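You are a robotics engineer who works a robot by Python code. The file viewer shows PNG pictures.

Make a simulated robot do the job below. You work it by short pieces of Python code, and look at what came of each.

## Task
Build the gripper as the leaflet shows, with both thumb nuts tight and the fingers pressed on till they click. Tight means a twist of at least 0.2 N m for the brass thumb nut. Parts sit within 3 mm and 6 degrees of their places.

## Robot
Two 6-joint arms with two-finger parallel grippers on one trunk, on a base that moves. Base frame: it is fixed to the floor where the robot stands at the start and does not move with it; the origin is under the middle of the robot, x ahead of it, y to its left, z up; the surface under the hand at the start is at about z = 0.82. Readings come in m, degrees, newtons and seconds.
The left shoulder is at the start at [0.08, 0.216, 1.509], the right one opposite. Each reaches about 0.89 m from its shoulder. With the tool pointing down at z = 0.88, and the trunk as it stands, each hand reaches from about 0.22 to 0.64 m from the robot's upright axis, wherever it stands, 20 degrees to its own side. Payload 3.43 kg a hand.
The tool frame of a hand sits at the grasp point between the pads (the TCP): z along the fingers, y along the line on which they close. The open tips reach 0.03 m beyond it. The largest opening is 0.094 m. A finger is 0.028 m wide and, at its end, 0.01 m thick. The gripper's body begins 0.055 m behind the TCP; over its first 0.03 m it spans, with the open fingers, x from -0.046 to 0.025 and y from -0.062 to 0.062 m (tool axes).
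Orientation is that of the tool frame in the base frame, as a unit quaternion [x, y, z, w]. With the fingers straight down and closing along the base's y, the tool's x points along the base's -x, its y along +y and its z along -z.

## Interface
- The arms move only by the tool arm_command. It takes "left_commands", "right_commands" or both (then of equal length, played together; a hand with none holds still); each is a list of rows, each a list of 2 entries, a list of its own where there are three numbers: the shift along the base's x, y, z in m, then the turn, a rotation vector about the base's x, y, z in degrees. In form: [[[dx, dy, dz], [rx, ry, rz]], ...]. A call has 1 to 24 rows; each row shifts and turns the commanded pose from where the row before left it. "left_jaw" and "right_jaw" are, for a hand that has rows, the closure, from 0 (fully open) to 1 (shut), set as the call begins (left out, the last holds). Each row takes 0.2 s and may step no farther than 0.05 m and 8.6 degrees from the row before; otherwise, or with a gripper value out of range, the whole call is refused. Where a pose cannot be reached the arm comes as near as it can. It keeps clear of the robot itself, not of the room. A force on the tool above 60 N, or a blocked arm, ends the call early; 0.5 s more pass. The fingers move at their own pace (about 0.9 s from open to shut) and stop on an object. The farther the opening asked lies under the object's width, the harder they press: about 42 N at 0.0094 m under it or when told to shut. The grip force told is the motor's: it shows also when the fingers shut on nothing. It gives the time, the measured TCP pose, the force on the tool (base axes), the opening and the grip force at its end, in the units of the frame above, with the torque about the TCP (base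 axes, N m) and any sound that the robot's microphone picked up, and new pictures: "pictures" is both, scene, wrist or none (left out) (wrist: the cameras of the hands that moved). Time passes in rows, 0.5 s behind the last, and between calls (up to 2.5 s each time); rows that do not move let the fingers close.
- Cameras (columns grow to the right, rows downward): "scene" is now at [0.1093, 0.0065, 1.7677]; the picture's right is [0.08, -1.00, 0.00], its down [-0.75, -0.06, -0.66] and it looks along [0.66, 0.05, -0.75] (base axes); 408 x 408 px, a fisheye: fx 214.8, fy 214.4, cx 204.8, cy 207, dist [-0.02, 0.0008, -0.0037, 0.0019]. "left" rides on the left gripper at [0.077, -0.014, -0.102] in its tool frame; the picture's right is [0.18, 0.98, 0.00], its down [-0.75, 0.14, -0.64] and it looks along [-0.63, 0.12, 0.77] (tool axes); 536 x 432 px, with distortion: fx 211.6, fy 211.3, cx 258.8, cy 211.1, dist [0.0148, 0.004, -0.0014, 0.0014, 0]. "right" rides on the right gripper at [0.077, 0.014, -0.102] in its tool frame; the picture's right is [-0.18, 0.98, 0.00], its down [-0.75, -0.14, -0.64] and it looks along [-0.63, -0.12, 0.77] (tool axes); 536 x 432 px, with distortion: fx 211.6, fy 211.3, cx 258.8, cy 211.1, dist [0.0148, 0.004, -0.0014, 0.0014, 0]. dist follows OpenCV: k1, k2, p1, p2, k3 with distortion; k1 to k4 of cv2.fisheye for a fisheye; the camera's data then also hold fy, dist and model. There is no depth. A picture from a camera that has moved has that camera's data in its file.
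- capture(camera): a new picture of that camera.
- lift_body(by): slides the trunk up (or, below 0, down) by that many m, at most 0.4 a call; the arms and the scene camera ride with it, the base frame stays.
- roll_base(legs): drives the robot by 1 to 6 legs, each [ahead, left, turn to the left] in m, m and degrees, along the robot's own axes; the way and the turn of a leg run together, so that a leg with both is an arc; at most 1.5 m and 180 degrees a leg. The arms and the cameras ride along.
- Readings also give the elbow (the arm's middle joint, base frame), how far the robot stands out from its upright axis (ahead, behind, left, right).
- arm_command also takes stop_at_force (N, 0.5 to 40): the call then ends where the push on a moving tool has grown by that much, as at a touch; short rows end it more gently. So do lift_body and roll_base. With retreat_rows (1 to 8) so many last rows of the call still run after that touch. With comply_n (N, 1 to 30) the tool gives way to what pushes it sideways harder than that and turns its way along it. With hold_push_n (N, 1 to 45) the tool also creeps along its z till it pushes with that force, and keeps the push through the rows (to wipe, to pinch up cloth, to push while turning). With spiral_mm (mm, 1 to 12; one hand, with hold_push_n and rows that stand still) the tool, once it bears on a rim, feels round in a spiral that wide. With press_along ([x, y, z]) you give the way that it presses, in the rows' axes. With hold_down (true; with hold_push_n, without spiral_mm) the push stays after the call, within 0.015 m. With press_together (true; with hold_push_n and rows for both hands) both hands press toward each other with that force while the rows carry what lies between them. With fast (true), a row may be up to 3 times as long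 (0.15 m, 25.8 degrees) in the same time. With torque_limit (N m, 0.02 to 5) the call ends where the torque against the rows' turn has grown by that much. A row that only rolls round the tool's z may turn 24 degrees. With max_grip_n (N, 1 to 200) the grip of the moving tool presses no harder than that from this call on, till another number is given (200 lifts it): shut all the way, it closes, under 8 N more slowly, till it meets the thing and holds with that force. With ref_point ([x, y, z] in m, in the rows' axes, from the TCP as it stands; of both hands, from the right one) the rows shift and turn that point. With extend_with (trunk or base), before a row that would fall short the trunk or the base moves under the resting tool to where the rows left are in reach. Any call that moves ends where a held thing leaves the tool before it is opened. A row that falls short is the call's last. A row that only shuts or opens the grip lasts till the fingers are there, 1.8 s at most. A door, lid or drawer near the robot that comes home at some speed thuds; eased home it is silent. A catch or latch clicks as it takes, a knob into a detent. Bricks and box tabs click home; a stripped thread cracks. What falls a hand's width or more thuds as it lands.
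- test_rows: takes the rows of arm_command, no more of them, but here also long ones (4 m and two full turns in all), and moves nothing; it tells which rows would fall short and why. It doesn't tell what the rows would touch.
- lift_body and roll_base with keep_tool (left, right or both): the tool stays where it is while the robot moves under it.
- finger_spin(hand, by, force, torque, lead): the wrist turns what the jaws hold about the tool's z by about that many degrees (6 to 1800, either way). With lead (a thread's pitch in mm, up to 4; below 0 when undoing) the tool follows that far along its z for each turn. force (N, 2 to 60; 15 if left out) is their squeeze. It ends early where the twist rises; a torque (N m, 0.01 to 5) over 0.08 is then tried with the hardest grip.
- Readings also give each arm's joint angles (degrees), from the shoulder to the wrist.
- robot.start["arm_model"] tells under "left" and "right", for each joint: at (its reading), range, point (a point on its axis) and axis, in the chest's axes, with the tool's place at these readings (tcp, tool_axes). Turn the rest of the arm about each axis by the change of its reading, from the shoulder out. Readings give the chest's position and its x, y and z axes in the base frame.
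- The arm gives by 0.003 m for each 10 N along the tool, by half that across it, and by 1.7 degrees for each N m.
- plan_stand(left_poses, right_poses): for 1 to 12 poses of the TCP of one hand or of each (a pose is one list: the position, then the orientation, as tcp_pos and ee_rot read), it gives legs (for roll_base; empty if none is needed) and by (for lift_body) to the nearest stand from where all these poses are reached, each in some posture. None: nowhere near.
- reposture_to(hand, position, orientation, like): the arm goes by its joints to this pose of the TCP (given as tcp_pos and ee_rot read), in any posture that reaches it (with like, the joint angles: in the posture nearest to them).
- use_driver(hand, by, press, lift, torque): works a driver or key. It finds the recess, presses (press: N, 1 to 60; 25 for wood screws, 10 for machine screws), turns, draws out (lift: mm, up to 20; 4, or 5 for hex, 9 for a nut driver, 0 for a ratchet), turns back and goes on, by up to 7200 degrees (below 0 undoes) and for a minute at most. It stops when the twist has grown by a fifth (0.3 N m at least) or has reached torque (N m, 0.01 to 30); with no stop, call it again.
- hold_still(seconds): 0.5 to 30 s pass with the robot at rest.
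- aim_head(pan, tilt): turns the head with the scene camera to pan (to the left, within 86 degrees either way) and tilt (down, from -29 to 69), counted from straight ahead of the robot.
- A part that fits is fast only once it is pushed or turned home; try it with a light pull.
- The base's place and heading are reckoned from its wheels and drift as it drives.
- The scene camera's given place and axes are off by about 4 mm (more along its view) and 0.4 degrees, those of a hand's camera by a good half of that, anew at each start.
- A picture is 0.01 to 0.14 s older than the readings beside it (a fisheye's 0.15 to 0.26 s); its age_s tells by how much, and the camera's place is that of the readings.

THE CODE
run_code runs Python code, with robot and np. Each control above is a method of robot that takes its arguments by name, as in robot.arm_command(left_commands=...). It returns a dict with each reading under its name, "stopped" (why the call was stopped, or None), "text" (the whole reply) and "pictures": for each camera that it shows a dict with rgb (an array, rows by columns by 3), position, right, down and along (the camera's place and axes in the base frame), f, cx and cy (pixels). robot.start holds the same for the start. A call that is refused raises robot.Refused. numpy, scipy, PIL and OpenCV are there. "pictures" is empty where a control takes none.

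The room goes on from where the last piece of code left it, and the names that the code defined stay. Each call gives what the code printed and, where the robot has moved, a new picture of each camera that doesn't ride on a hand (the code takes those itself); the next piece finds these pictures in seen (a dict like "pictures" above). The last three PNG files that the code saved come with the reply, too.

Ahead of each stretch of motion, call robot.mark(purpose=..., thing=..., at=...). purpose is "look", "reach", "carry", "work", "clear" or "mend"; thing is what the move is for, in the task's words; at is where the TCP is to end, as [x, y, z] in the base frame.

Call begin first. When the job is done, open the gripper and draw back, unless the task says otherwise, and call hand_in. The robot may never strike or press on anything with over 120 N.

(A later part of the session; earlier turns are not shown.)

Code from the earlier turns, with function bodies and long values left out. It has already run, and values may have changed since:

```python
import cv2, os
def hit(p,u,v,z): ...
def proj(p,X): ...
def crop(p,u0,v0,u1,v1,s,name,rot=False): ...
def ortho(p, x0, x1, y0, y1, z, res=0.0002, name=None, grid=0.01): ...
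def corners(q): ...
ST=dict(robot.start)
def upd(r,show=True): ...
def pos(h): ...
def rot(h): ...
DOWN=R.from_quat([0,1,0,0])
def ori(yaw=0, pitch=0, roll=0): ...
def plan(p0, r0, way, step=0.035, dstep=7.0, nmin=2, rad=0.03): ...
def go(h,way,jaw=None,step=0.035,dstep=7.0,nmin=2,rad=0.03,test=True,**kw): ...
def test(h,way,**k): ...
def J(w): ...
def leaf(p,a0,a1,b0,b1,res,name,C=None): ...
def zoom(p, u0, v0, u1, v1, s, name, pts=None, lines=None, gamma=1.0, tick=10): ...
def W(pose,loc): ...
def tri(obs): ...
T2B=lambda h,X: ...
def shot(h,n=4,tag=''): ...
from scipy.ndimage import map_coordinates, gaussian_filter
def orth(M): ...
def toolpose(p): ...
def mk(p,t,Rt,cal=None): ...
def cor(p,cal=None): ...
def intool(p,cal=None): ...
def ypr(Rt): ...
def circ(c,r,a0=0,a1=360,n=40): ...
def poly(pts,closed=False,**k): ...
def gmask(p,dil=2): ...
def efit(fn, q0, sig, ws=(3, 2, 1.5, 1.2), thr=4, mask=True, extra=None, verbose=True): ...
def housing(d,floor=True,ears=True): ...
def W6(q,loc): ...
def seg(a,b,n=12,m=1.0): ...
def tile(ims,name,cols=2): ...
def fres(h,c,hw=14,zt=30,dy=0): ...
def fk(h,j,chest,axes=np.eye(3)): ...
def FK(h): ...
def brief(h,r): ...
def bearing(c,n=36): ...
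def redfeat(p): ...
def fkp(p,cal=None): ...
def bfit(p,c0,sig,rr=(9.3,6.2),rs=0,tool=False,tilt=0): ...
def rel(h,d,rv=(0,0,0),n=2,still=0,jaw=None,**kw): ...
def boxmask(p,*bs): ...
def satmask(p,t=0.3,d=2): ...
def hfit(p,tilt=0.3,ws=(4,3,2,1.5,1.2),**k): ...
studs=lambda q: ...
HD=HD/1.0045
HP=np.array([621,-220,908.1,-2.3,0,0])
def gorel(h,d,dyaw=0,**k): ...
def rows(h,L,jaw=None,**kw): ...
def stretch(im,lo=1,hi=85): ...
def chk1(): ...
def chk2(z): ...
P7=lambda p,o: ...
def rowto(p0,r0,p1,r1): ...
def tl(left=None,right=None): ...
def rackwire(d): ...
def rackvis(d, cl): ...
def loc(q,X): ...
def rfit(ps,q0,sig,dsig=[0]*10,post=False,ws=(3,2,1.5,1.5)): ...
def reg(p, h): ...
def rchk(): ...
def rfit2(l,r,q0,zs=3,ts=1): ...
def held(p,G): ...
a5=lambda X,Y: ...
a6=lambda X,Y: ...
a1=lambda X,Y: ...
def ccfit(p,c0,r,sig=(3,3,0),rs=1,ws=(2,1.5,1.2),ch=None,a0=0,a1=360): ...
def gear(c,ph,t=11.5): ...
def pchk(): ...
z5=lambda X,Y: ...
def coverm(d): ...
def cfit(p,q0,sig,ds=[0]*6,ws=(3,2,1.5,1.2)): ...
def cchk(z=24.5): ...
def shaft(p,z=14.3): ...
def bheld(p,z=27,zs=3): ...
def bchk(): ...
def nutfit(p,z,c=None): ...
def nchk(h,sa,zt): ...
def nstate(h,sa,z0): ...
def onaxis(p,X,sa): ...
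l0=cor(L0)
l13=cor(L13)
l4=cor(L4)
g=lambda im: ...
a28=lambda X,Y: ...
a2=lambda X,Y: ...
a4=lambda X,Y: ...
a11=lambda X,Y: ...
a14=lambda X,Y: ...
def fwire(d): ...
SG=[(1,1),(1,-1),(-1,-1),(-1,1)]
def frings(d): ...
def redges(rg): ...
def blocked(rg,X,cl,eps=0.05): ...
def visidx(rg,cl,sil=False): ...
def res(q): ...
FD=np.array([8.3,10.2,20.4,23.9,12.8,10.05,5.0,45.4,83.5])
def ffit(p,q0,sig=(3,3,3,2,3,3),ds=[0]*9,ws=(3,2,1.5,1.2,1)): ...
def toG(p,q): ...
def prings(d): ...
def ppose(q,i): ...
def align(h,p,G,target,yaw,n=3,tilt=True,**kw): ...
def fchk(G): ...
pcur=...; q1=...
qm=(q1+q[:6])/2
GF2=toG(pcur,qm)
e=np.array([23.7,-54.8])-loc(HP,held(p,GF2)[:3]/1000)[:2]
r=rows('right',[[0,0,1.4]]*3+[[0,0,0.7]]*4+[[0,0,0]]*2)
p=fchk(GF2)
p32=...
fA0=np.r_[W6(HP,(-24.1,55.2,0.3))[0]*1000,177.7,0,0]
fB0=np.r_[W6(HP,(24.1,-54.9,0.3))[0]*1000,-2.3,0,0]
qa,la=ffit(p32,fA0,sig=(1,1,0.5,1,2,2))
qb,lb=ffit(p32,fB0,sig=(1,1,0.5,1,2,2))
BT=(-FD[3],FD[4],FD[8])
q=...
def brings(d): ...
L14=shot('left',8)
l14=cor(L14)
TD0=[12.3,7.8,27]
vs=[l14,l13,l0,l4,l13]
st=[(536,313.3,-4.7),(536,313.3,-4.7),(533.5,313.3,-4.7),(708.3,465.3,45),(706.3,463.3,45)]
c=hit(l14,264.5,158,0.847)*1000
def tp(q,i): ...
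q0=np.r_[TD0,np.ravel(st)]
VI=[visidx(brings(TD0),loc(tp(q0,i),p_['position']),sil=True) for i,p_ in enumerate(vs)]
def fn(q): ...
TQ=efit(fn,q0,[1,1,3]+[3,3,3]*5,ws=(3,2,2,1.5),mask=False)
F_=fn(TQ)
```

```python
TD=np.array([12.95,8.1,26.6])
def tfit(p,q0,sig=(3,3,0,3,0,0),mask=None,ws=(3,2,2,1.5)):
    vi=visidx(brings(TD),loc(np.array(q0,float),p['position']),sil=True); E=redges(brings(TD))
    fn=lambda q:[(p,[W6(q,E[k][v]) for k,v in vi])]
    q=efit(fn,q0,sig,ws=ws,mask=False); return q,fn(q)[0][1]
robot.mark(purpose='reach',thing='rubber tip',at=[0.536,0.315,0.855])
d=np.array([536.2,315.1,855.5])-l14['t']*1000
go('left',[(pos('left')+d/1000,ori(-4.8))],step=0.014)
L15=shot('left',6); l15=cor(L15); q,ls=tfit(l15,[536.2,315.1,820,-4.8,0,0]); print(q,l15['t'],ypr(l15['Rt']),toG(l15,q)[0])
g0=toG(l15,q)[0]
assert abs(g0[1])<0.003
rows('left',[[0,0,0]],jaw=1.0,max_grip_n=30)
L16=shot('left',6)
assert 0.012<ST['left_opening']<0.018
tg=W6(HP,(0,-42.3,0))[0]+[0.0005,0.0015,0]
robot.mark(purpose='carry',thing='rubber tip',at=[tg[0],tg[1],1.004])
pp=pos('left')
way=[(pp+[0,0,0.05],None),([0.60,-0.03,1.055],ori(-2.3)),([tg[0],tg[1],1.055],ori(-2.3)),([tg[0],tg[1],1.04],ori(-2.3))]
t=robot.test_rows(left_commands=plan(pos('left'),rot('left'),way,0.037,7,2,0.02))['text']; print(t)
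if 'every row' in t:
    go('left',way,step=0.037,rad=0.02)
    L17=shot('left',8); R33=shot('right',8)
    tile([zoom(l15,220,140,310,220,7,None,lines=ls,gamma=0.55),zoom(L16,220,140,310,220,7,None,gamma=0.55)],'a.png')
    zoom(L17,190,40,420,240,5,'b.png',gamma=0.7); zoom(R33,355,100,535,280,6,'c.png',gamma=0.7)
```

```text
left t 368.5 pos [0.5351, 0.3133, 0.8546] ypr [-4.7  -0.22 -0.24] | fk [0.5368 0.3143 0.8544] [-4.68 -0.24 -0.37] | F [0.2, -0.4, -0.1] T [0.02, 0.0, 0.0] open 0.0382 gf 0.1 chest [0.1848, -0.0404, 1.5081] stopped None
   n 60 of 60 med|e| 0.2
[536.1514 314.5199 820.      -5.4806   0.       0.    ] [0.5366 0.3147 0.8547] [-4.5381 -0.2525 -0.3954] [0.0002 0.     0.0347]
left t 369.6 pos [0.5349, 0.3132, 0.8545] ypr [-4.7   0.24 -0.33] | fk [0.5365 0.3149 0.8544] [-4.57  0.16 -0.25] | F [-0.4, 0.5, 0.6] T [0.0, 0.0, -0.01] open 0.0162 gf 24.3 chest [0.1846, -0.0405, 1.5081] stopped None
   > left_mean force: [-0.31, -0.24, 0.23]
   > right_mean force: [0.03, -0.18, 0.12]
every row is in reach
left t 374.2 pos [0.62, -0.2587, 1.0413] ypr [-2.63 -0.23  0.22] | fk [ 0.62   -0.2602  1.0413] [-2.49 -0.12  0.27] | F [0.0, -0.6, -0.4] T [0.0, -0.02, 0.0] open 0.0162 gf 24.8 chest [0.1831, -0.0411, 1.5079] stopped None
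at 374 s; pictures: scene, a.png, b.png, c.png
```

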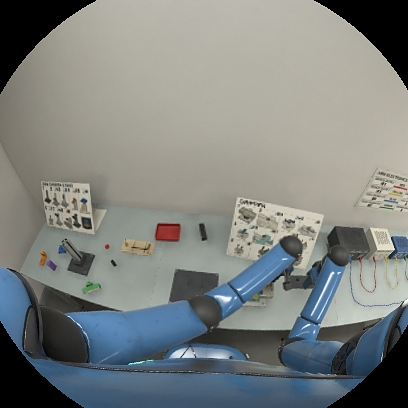

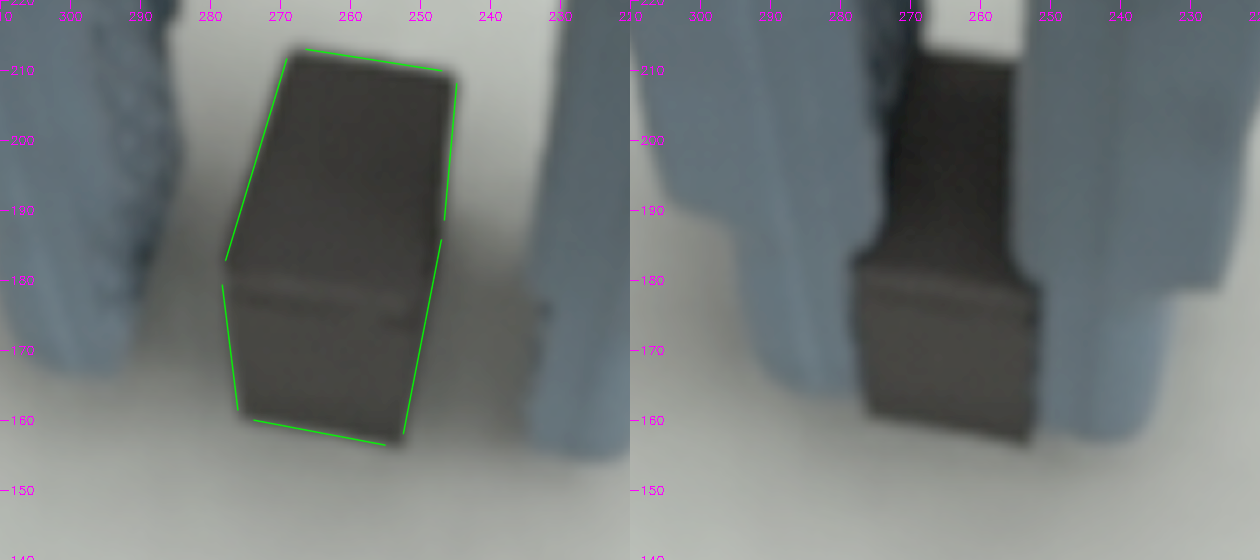

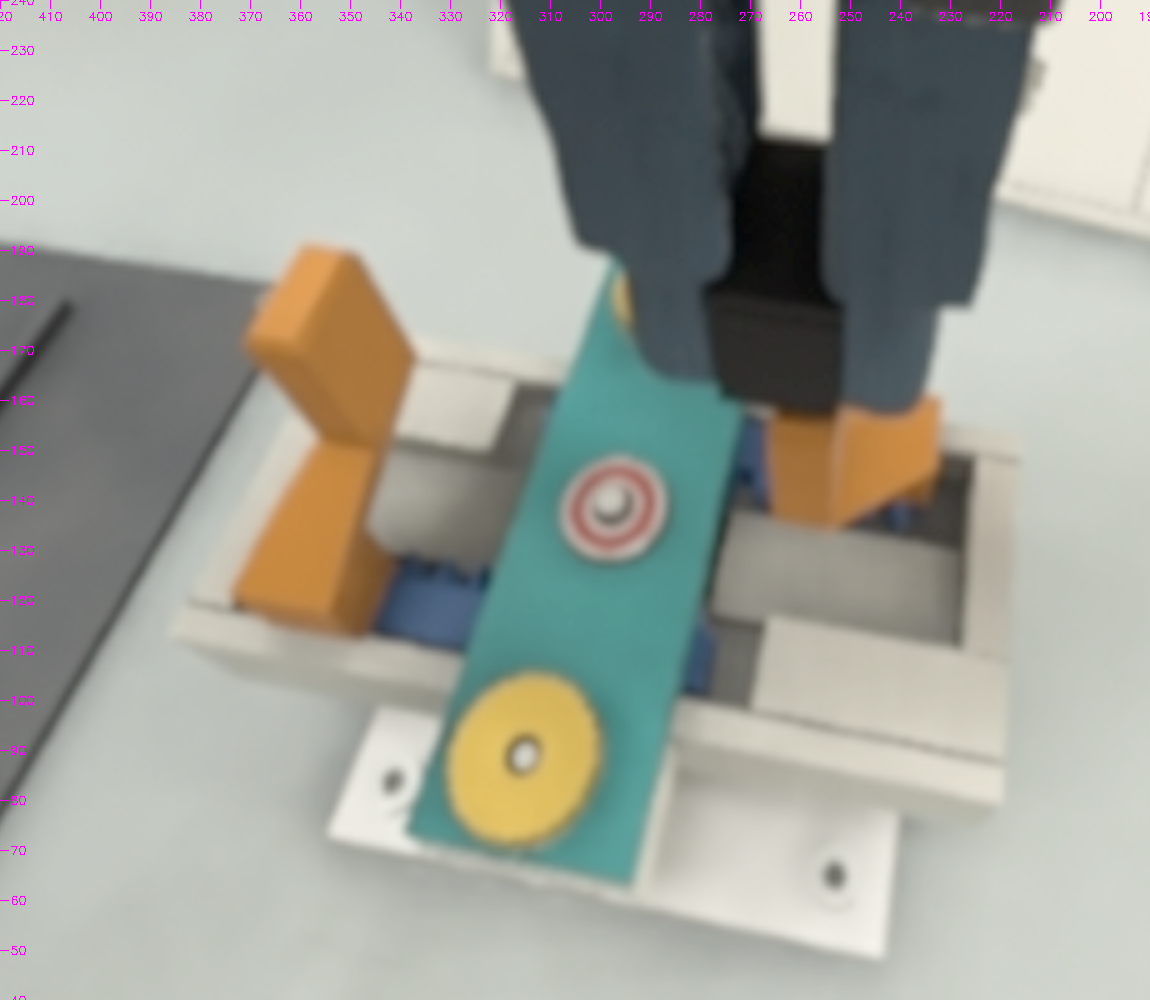

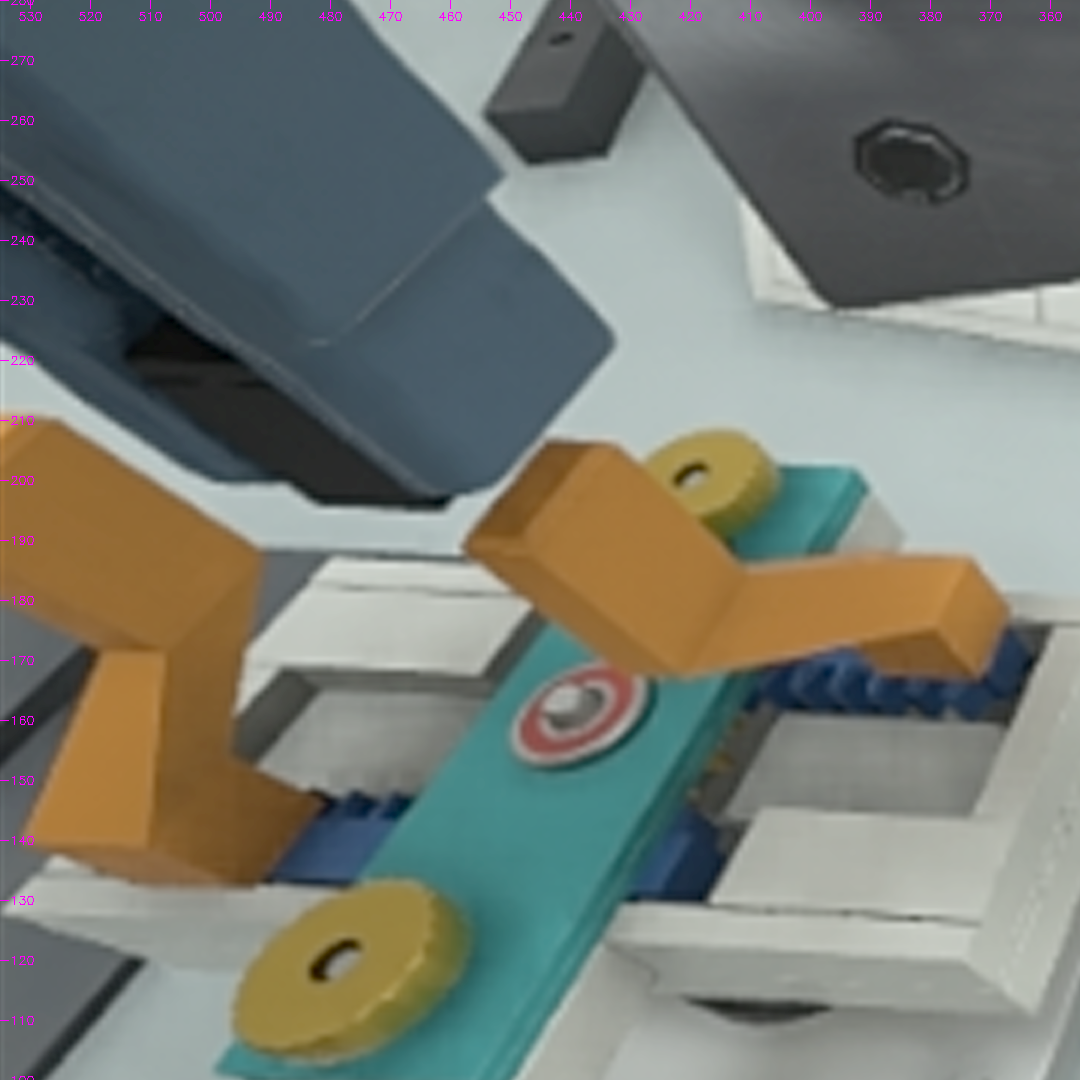

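```python
GT=(np.array([0.0002,0.0001,0.0347]),DOWN.as_matrix().T)
FAB=np.r_[fA0,fB0]
def darkmask(p,t=38,d=3):
    p=dict(p); m=gaussian_filter(p['rgb'].astype(float).max(2),0.7)<t; m=cv2.morphologyEx(m.astype(np.uint8),cv2.MORPH_OPEN,np.ones((4,4)))
    p['mask']=(cv2.dilate(m,np.ones((2*d+1,2*d+1)))>0)|p.get('mask',False); return p
def joint(ps,fab=None):
    fab=FAB if fab is None else fab
    ps=[cor(p) for p in ps]; hs=[hfit(p,ears=False,ws=(5,4,3,2,1.5)) for p in ps]; n=len(ps); Hc=housing(HD,floor=False,ears=False); E=redges(frings(FD))
    ph=[satmask(p) for p in ps]; pf=[darkmask(p) for p in ps]
    VI=[[visidx(frings(FD),loc(fab[6*j:6*j+6],p['position'])) for j in (0,1)] for p in ps]; Hw=[W6(HP,c) for c in Hc]
    def fn(q):
        o=[]
        for i in range(n):
            h=q[12+6*i:18+6*i]; o.append((reg(ph[i],h),Hw)); o.append((reg(pf[i],h),[W6(q[6*j:6*j+6],E[k][v]) for j in (0,1) for k,v in VI[i][j]]))
        return o
    ex=lambda q:np.concatenate([q[16+6*i:18+6*i]/0.15 for i in range(n)])
    q=efit(fn,np.r_[fab,np.ravel(hs)],[.4,1,.3,.5,1,1]*2+[3,3,3,1,1,1]*n,ws=(2.5,1.5,1.2),extra=ex,verbose=False)
    for j in (0,1): f=q[6*j:6*j+6]; print('AB'[j],loc(HP,f[:3]/1000),f[3:6],'blade top',loc(HP,W6(f,BT)[0]))
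    return [reg(ps[i],q[12+6*i:18+6*i]) for i in range(n)],q[:12],fn(q)
def twire(q): return [W6(q,e) for e in redges(brings(TD))]
def tchk(Lp=None,Rp=None):
    (l,r),fab,F_=joint([Lp or shot('left',8),Rp or shot('right',8)]); q=held(l,GT); print('tip bottom',loc(HP,q[:3]/1000),q[3:])
    tile([zoom(l,215,105,385,215,7,None,lines=F_[1][1]+twire(q),gamma=0.7),zoom(r,400,150,535,235,9,None,lines=F_[3][1]+twire(q),gamma=0.7)],'a.png',1); return l,r,fab
l,r,fab=tchk(L17,R33)
```

```text
n 121 of 280 med|e| 0.2
   n 106 of 280 med|e| 0.24
A [-23.8085  55.4047   0.2858] [178.3922  -0.5048   0.8296] blade top [ 0.9661 44.1136 83.7485]
B [ 24.4416 -55.6108   0.8072] [-2.2942  0.4526 -0.6756] blade top [  1.1993 -41.8296  84.3366]
tip bottom [  0.0352 -40.0627  99.1904] [-2.3708 -0.0838  0.1347]
at 374 s; pictures: a.png
```

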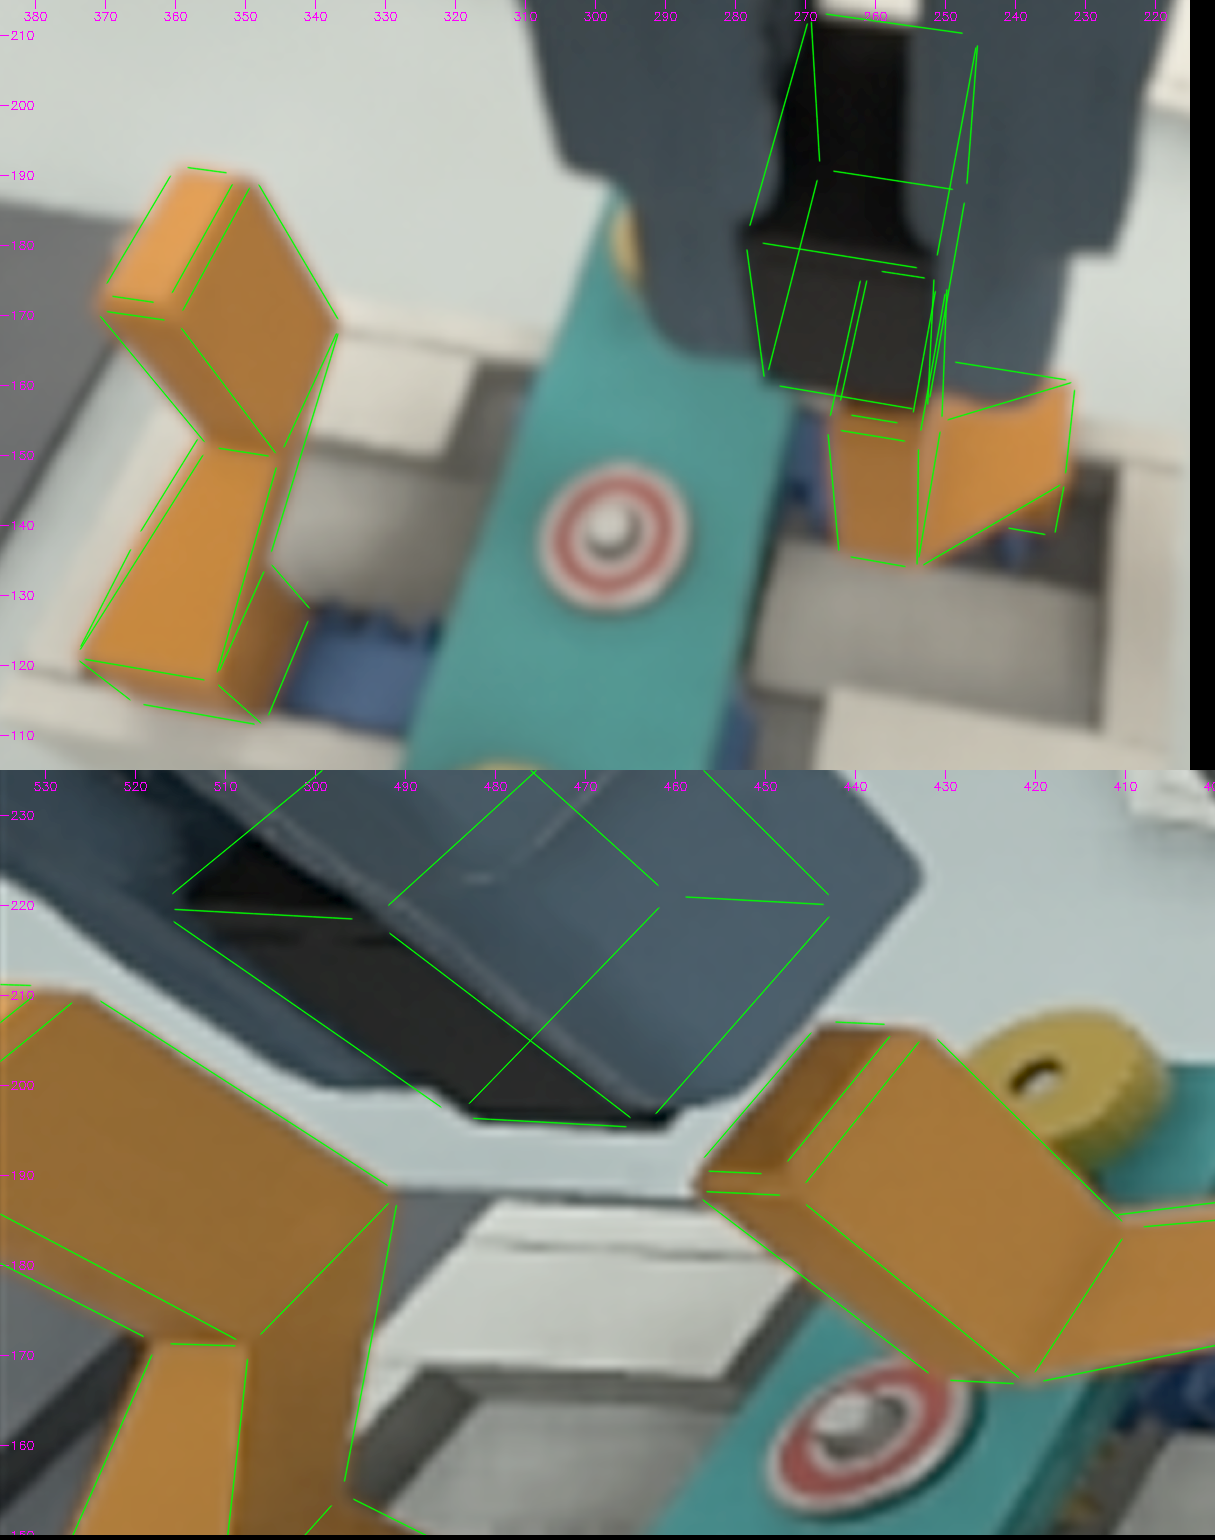

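```python
FAB=fab
rows('left',[[0.25,-0.42,-2.9]]*4)
l,r,fab=tchk()
```

```text
left t 375.4 pos [0.6198, -0.2613, 1.0291] ypr [-2.52 -0.12  0.34] | fk [ 0.6219 -0.2611  1.0289] [-2.5  -0.19  0.37] | F [-0.5, -0.2, -0.4] T [0.0, 0.02, 0.02] open 0.0162 gf 24.9 chest [0.1848, -0.0404, 1.5085] stopped None
   n 119 of 280 med|e| 0.19
   n 108 of 280 med|e| 0.19
A [-23.8084  55.446    0.2894] [178.3822  -0.4884   0.9162] blade top [ 0.9388 44.2767 83.7767]
B [ 24.4052 -55.1897   0.777 ] [-2.421   0.2445 -0.3467] blade top [  0.8897 -41.835   84.2993]
tip bottom [  1.0775 -42.4775  86.8017] [-2.3434  0.008   0.1464]
at 375 s; pictures: scene, a.png
```

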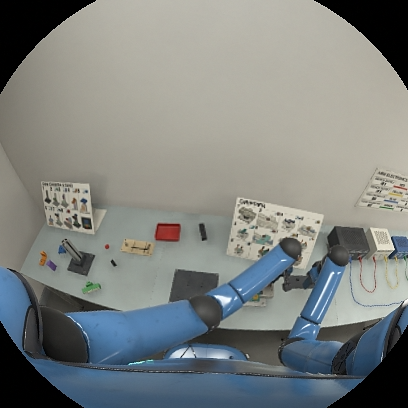

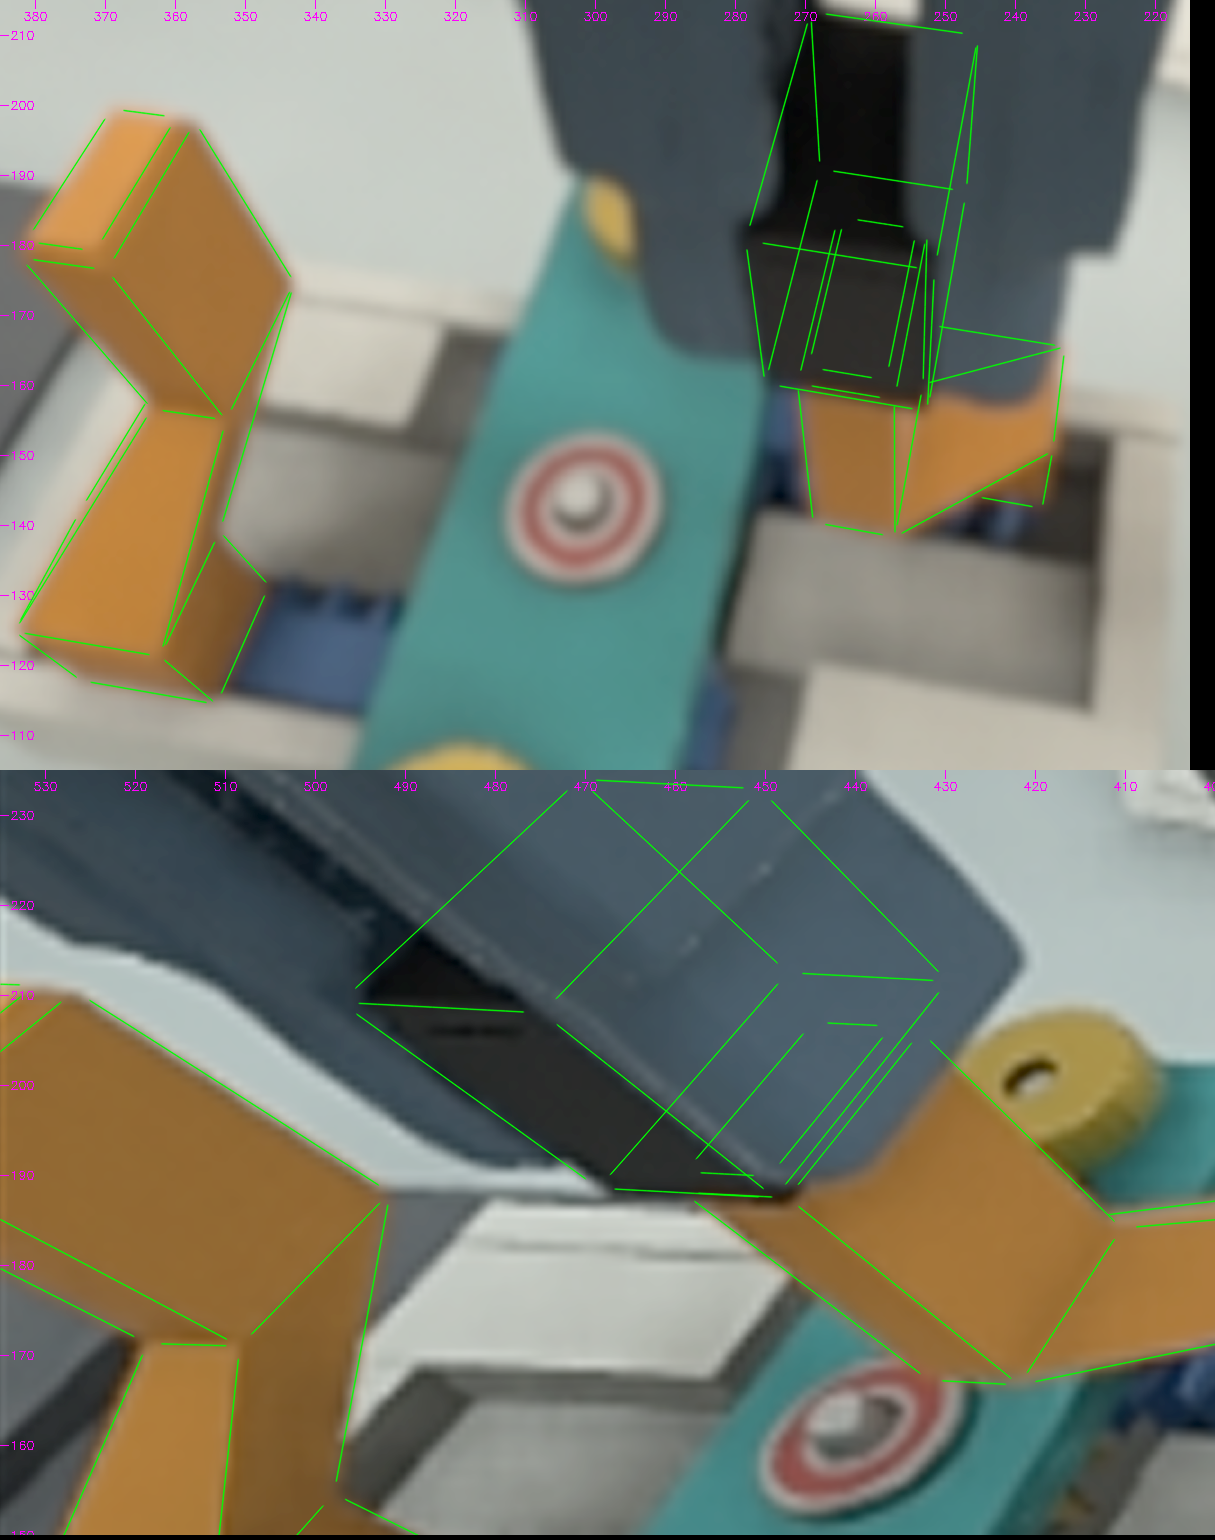

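```python
robot.mark(purpose='work',thing='rubber tip',at=[0.62,-0.261,1.003])
rows('left',[[-0.05,0.2,-0.6]]*2+[[0,0,-0.9]]*4+[[0,0,-1.4]]*18,stop_at_force=5)
l,r,fab=tchk()
```

```text
left t 380.5 pos [0.6197, -0.2614, 1.0054] ypr [-2.52 -0.12  0.34] | fk [ 0.6218 -0.2611  1.0052] [-2.51 -0.18  0.37] | F [-0.7, 0.6, 0.6] T [0.02, 0.01, 0.0] open 0.0162 gf 25.0 chest [0.1847, -0.0404, 1.5085] stopped stopped in row 23 (left hand): the force on the tool changed by as much as was asked; the commanded pose now lies on the row's line, as far along as the tool got
   > stopped in row 23 (left hand): the force on the tool changed by as much as was asked; the commanded pose now lies on the row's line, as far along as the tool got
   n 125 of 280 med|e| 0.21
   n 102 of 280 med|e| 0.21
A [-23.976   55.4027   0.1352] [178.626   -0.4424   0.9755] blade top [ 0.7503 44.4243 83.654 ]
B [ 24.3239 -55.2108   0.7984] [-2.2675  0.6373 -0.4521] blade top [  1.3453 -41.7653  84.4554]
tip bottom [  0.7409 -42.3517  62.3988] [-2.2457 -0.0709  0.0113]
at 380 s; pictures: scene, a.png
```

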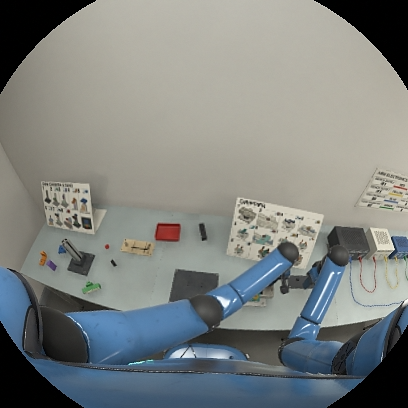

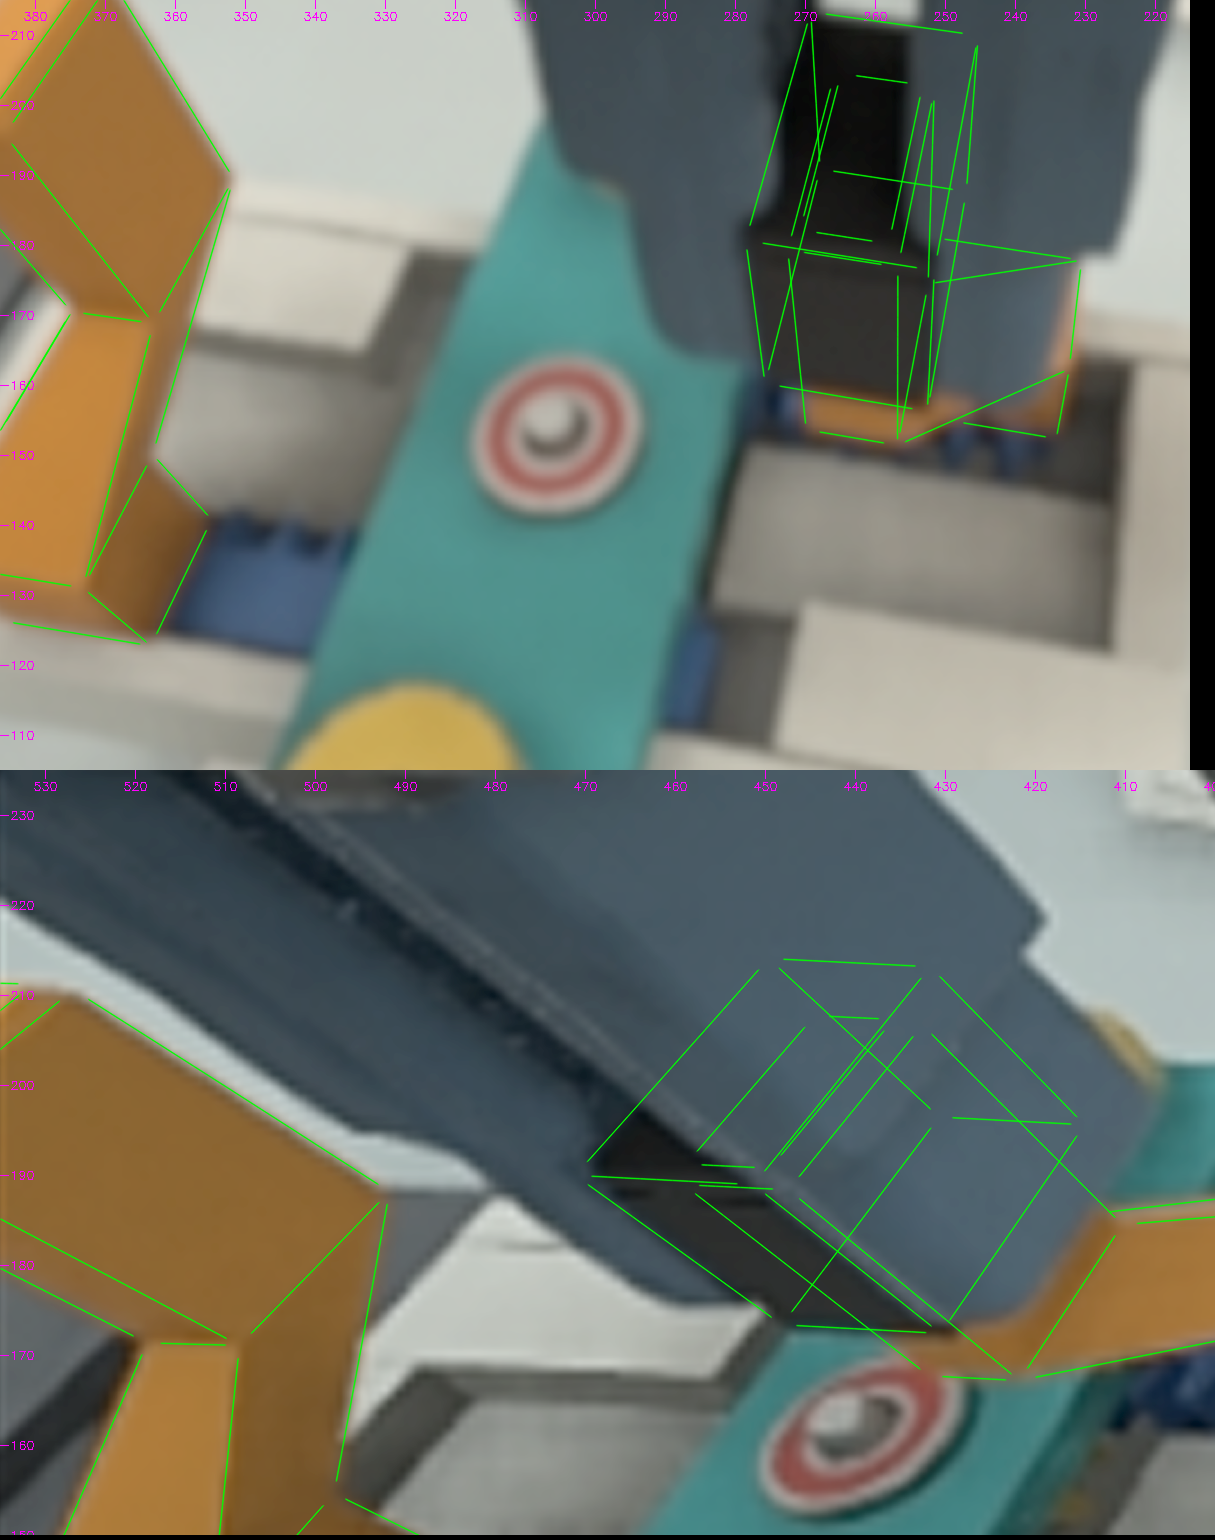

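```python
rows('left',[[0,0,-1.0]]*5+[[0,0,0]]*2)
l,r,fab=tchk()
```

```text
left t 381.9 pos [0.6198, -0.2613, 1.0053] ypr [-2.52 -0.23  0.22] | fk [ 0.6204 -0.2614  1.0039] [-2.51 -0.14  0.21] | F [-2.6, 1.7, 10.0] T [0.0, 0.05, 0.02] open 0.0162 gf 24.8 chest [0.1819, -0.0403, 1.5079] stopped None
   > left_mean force: [-2.17, 1.65, 9.23]
   > right_mean force: [0.16, 0.0, -0.13]
   n 129 of 280 med|e| 0.21
   n 102 of 280 med|e| 0.23
A [-23.9237  55.4348   0.1773] [178.6302  -0.4563   0.8223] blade top [ 0.827  44.2348 83.6594]
B [ 24.3014 -55.2803   0.6723] [-2.2079  0.6876 -0.6519] blade top [  1.3813 -41.568   84.3021]
tip bottom [  0.8769 -42.4961  62.0281] [-2.2775 -0.11   -0.0465]
at 382 s; pictures: scene, a.png
```

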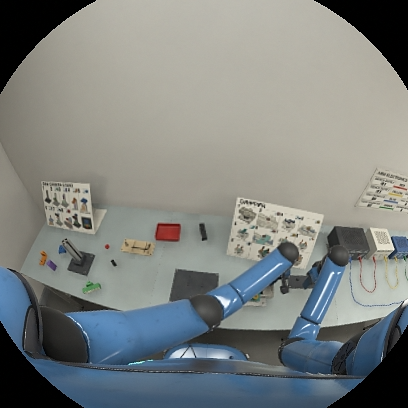

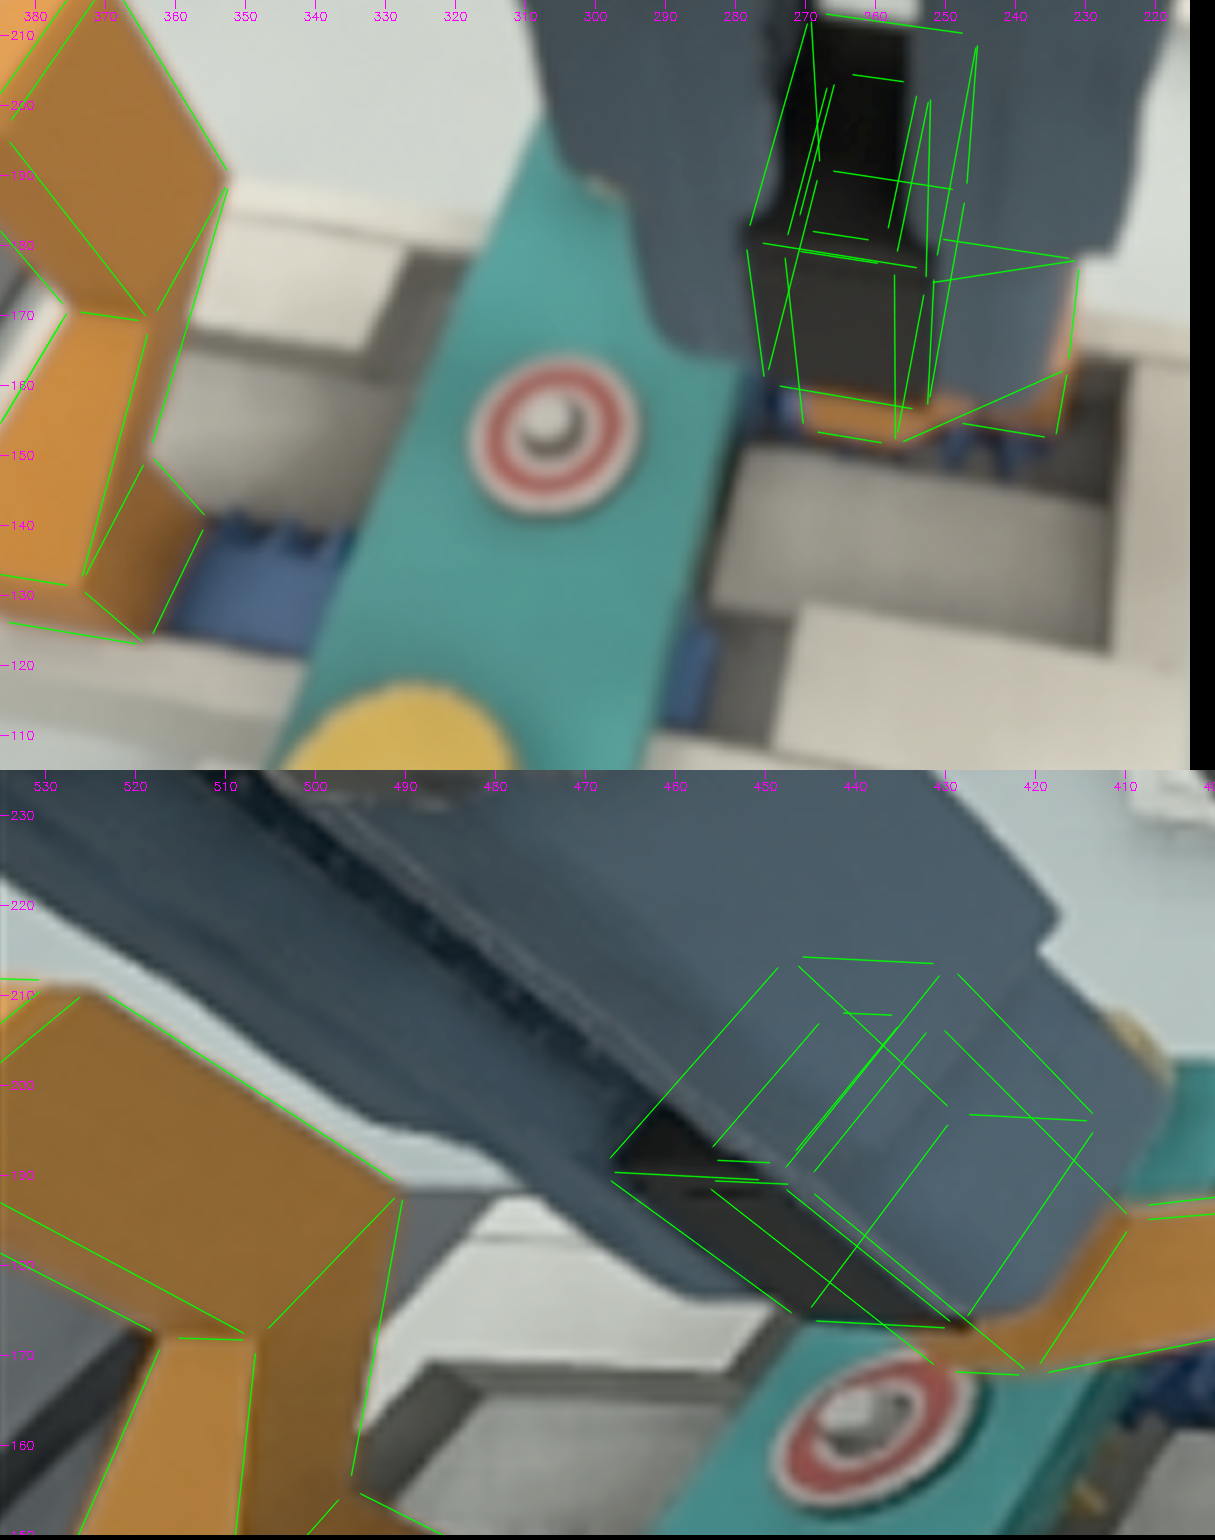

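```python
rows('left',[[0,0,1.6]]*3+[[0,0,0.6]]*4+[[0,0,0]]*2)
l,r,fab=tchk()
```

```text
left t 383.8 pos [0.6211, -0.2597, 1.0062] ypr [-2.52 -0.24  0.34] | fk [ 0.6198 -0.2606  1.0058] [-2.61 -0.19  0.37] | F [0.9, 0.3, 0.2] T [0.0, -0.01, -0.05] open 0.0158 gf 24.9 chest [0.1832, -0.0405, 1.5078] stopped None
   > left_mean force: [0.34, -0.19, 0.02]
   > right_mean force: [0.3, 0.03, 0.45]
   n 128 of 280 med|e| 0.2
   n 99 of 280 med|e| 0.22
A [-23.9661  55.4329   0.1669] [178.6459  -0.5615   0.9652] blade top [ 0.9377 44.4509 83.6324]
B [ 24.1528 -54.9303   0.7608] [-2.3881  1.0418 -0.4969] blade top [  1.7937 -41.3722  84.5675]
tip bottom [  0.9996 -41.7431  64.4846] [-2.2322  0.0053  0.0769]
at 384 s; pictures: scene, a.png
```

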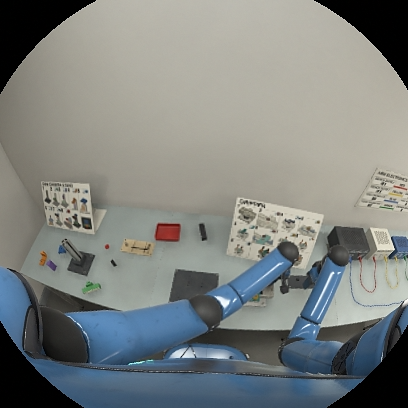

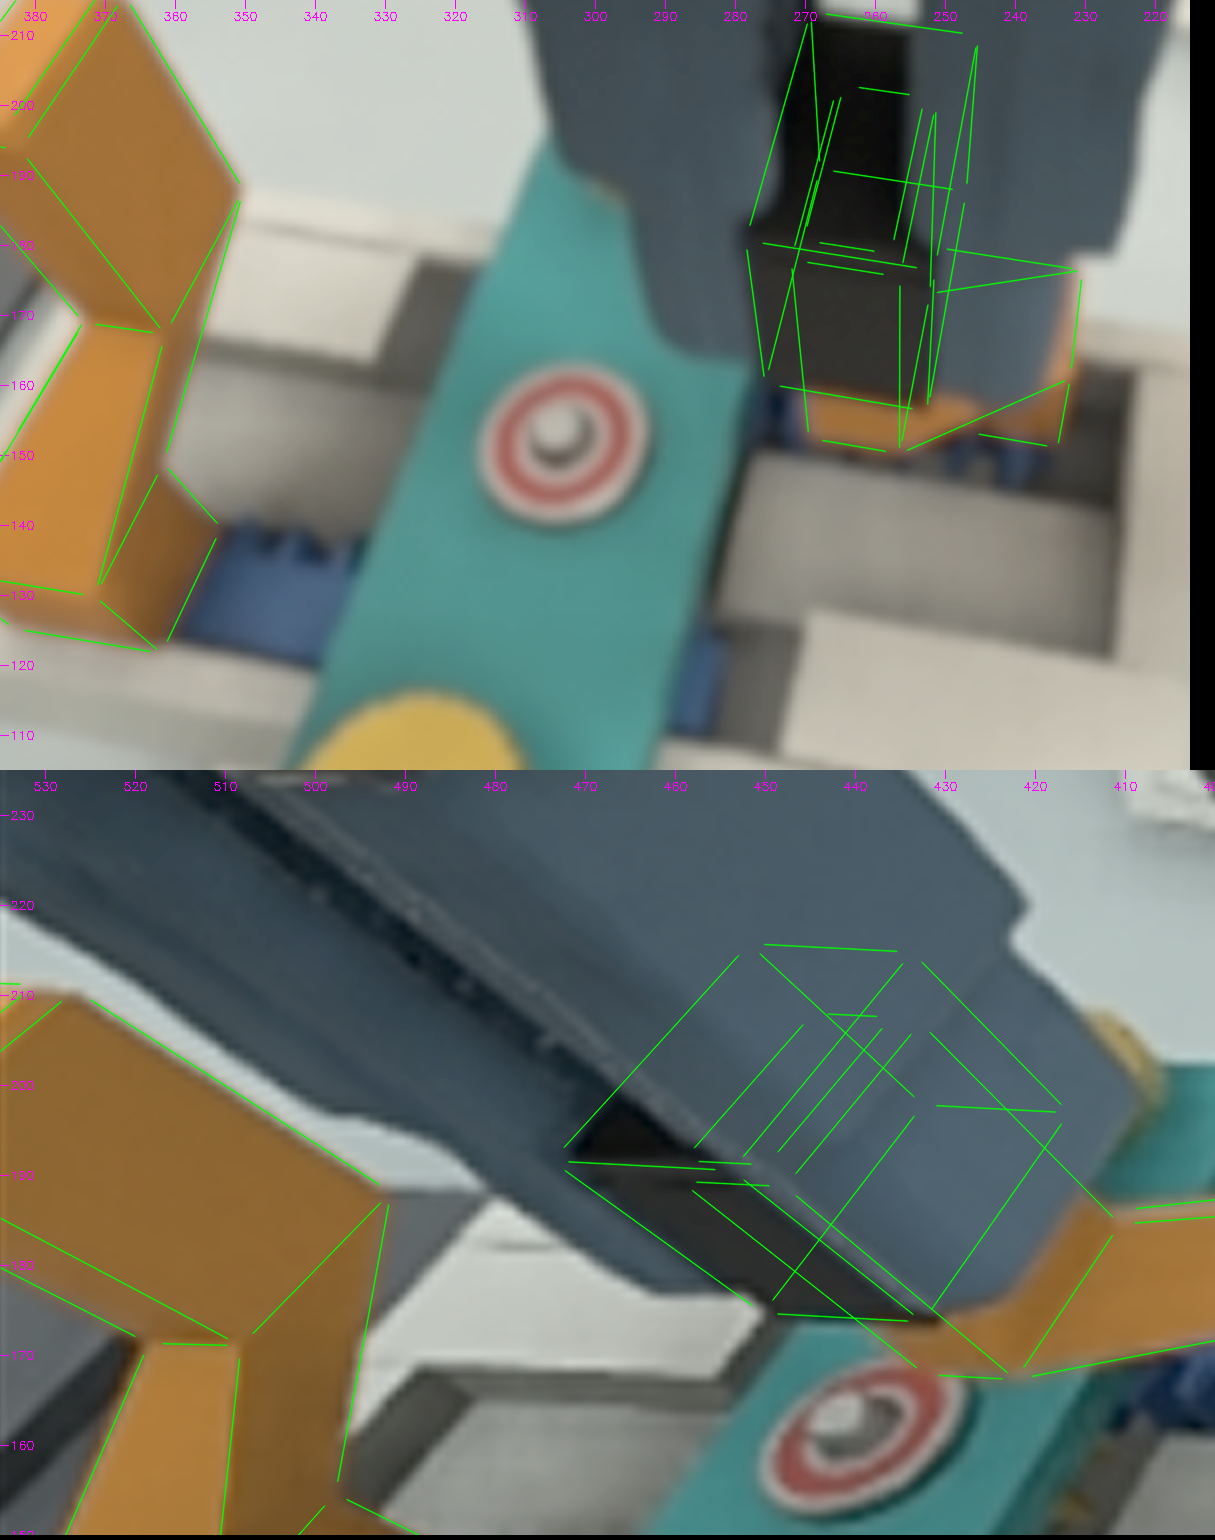

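```python
r=rows('left',[[0,0,-1.0]]*5+[[0,0,0]]*5,hold_push_n=16)
l,r,fab=tchk()
```

```text
left t 386.0 pos [0.6211, -0.2619, 1.0036] ypr [-2.52 -0.    0.11] | fk [ 0.6209 -0.2614  1.0037] [-2.51 -0.1   0.18] | F [-4.2, 2.4, 16.1] T [0.04, 0.15, 0.04] open 0.0158 gf 24.5 chest [0.1818, -0.0399, 1.508] stopped None
   > left_mean force: [-3.86, 2.54, 16.55]
   > right_mean force: [-0.07, 0.09, -0.22]
   n 128 of 280 med|e| 0.21
   n 104 of 280 med|e| 0.21
A [-23.9078  55.45     0.1419] [178.5437  -0.4972   0.855 ] blade top [ 0.8849 44.2613 83.6131]
B [ 24.3012 -55.0791   0.6966] [-2.2661  0.5418 -0.4209] blade top [  1.183  -41.6797  84.3226]
tip bottom [  0.6888 -42.5452  61.8989] [-2.2263 -0.2424 -0.0361]
at 386 s; pictures: scene, a.png
```

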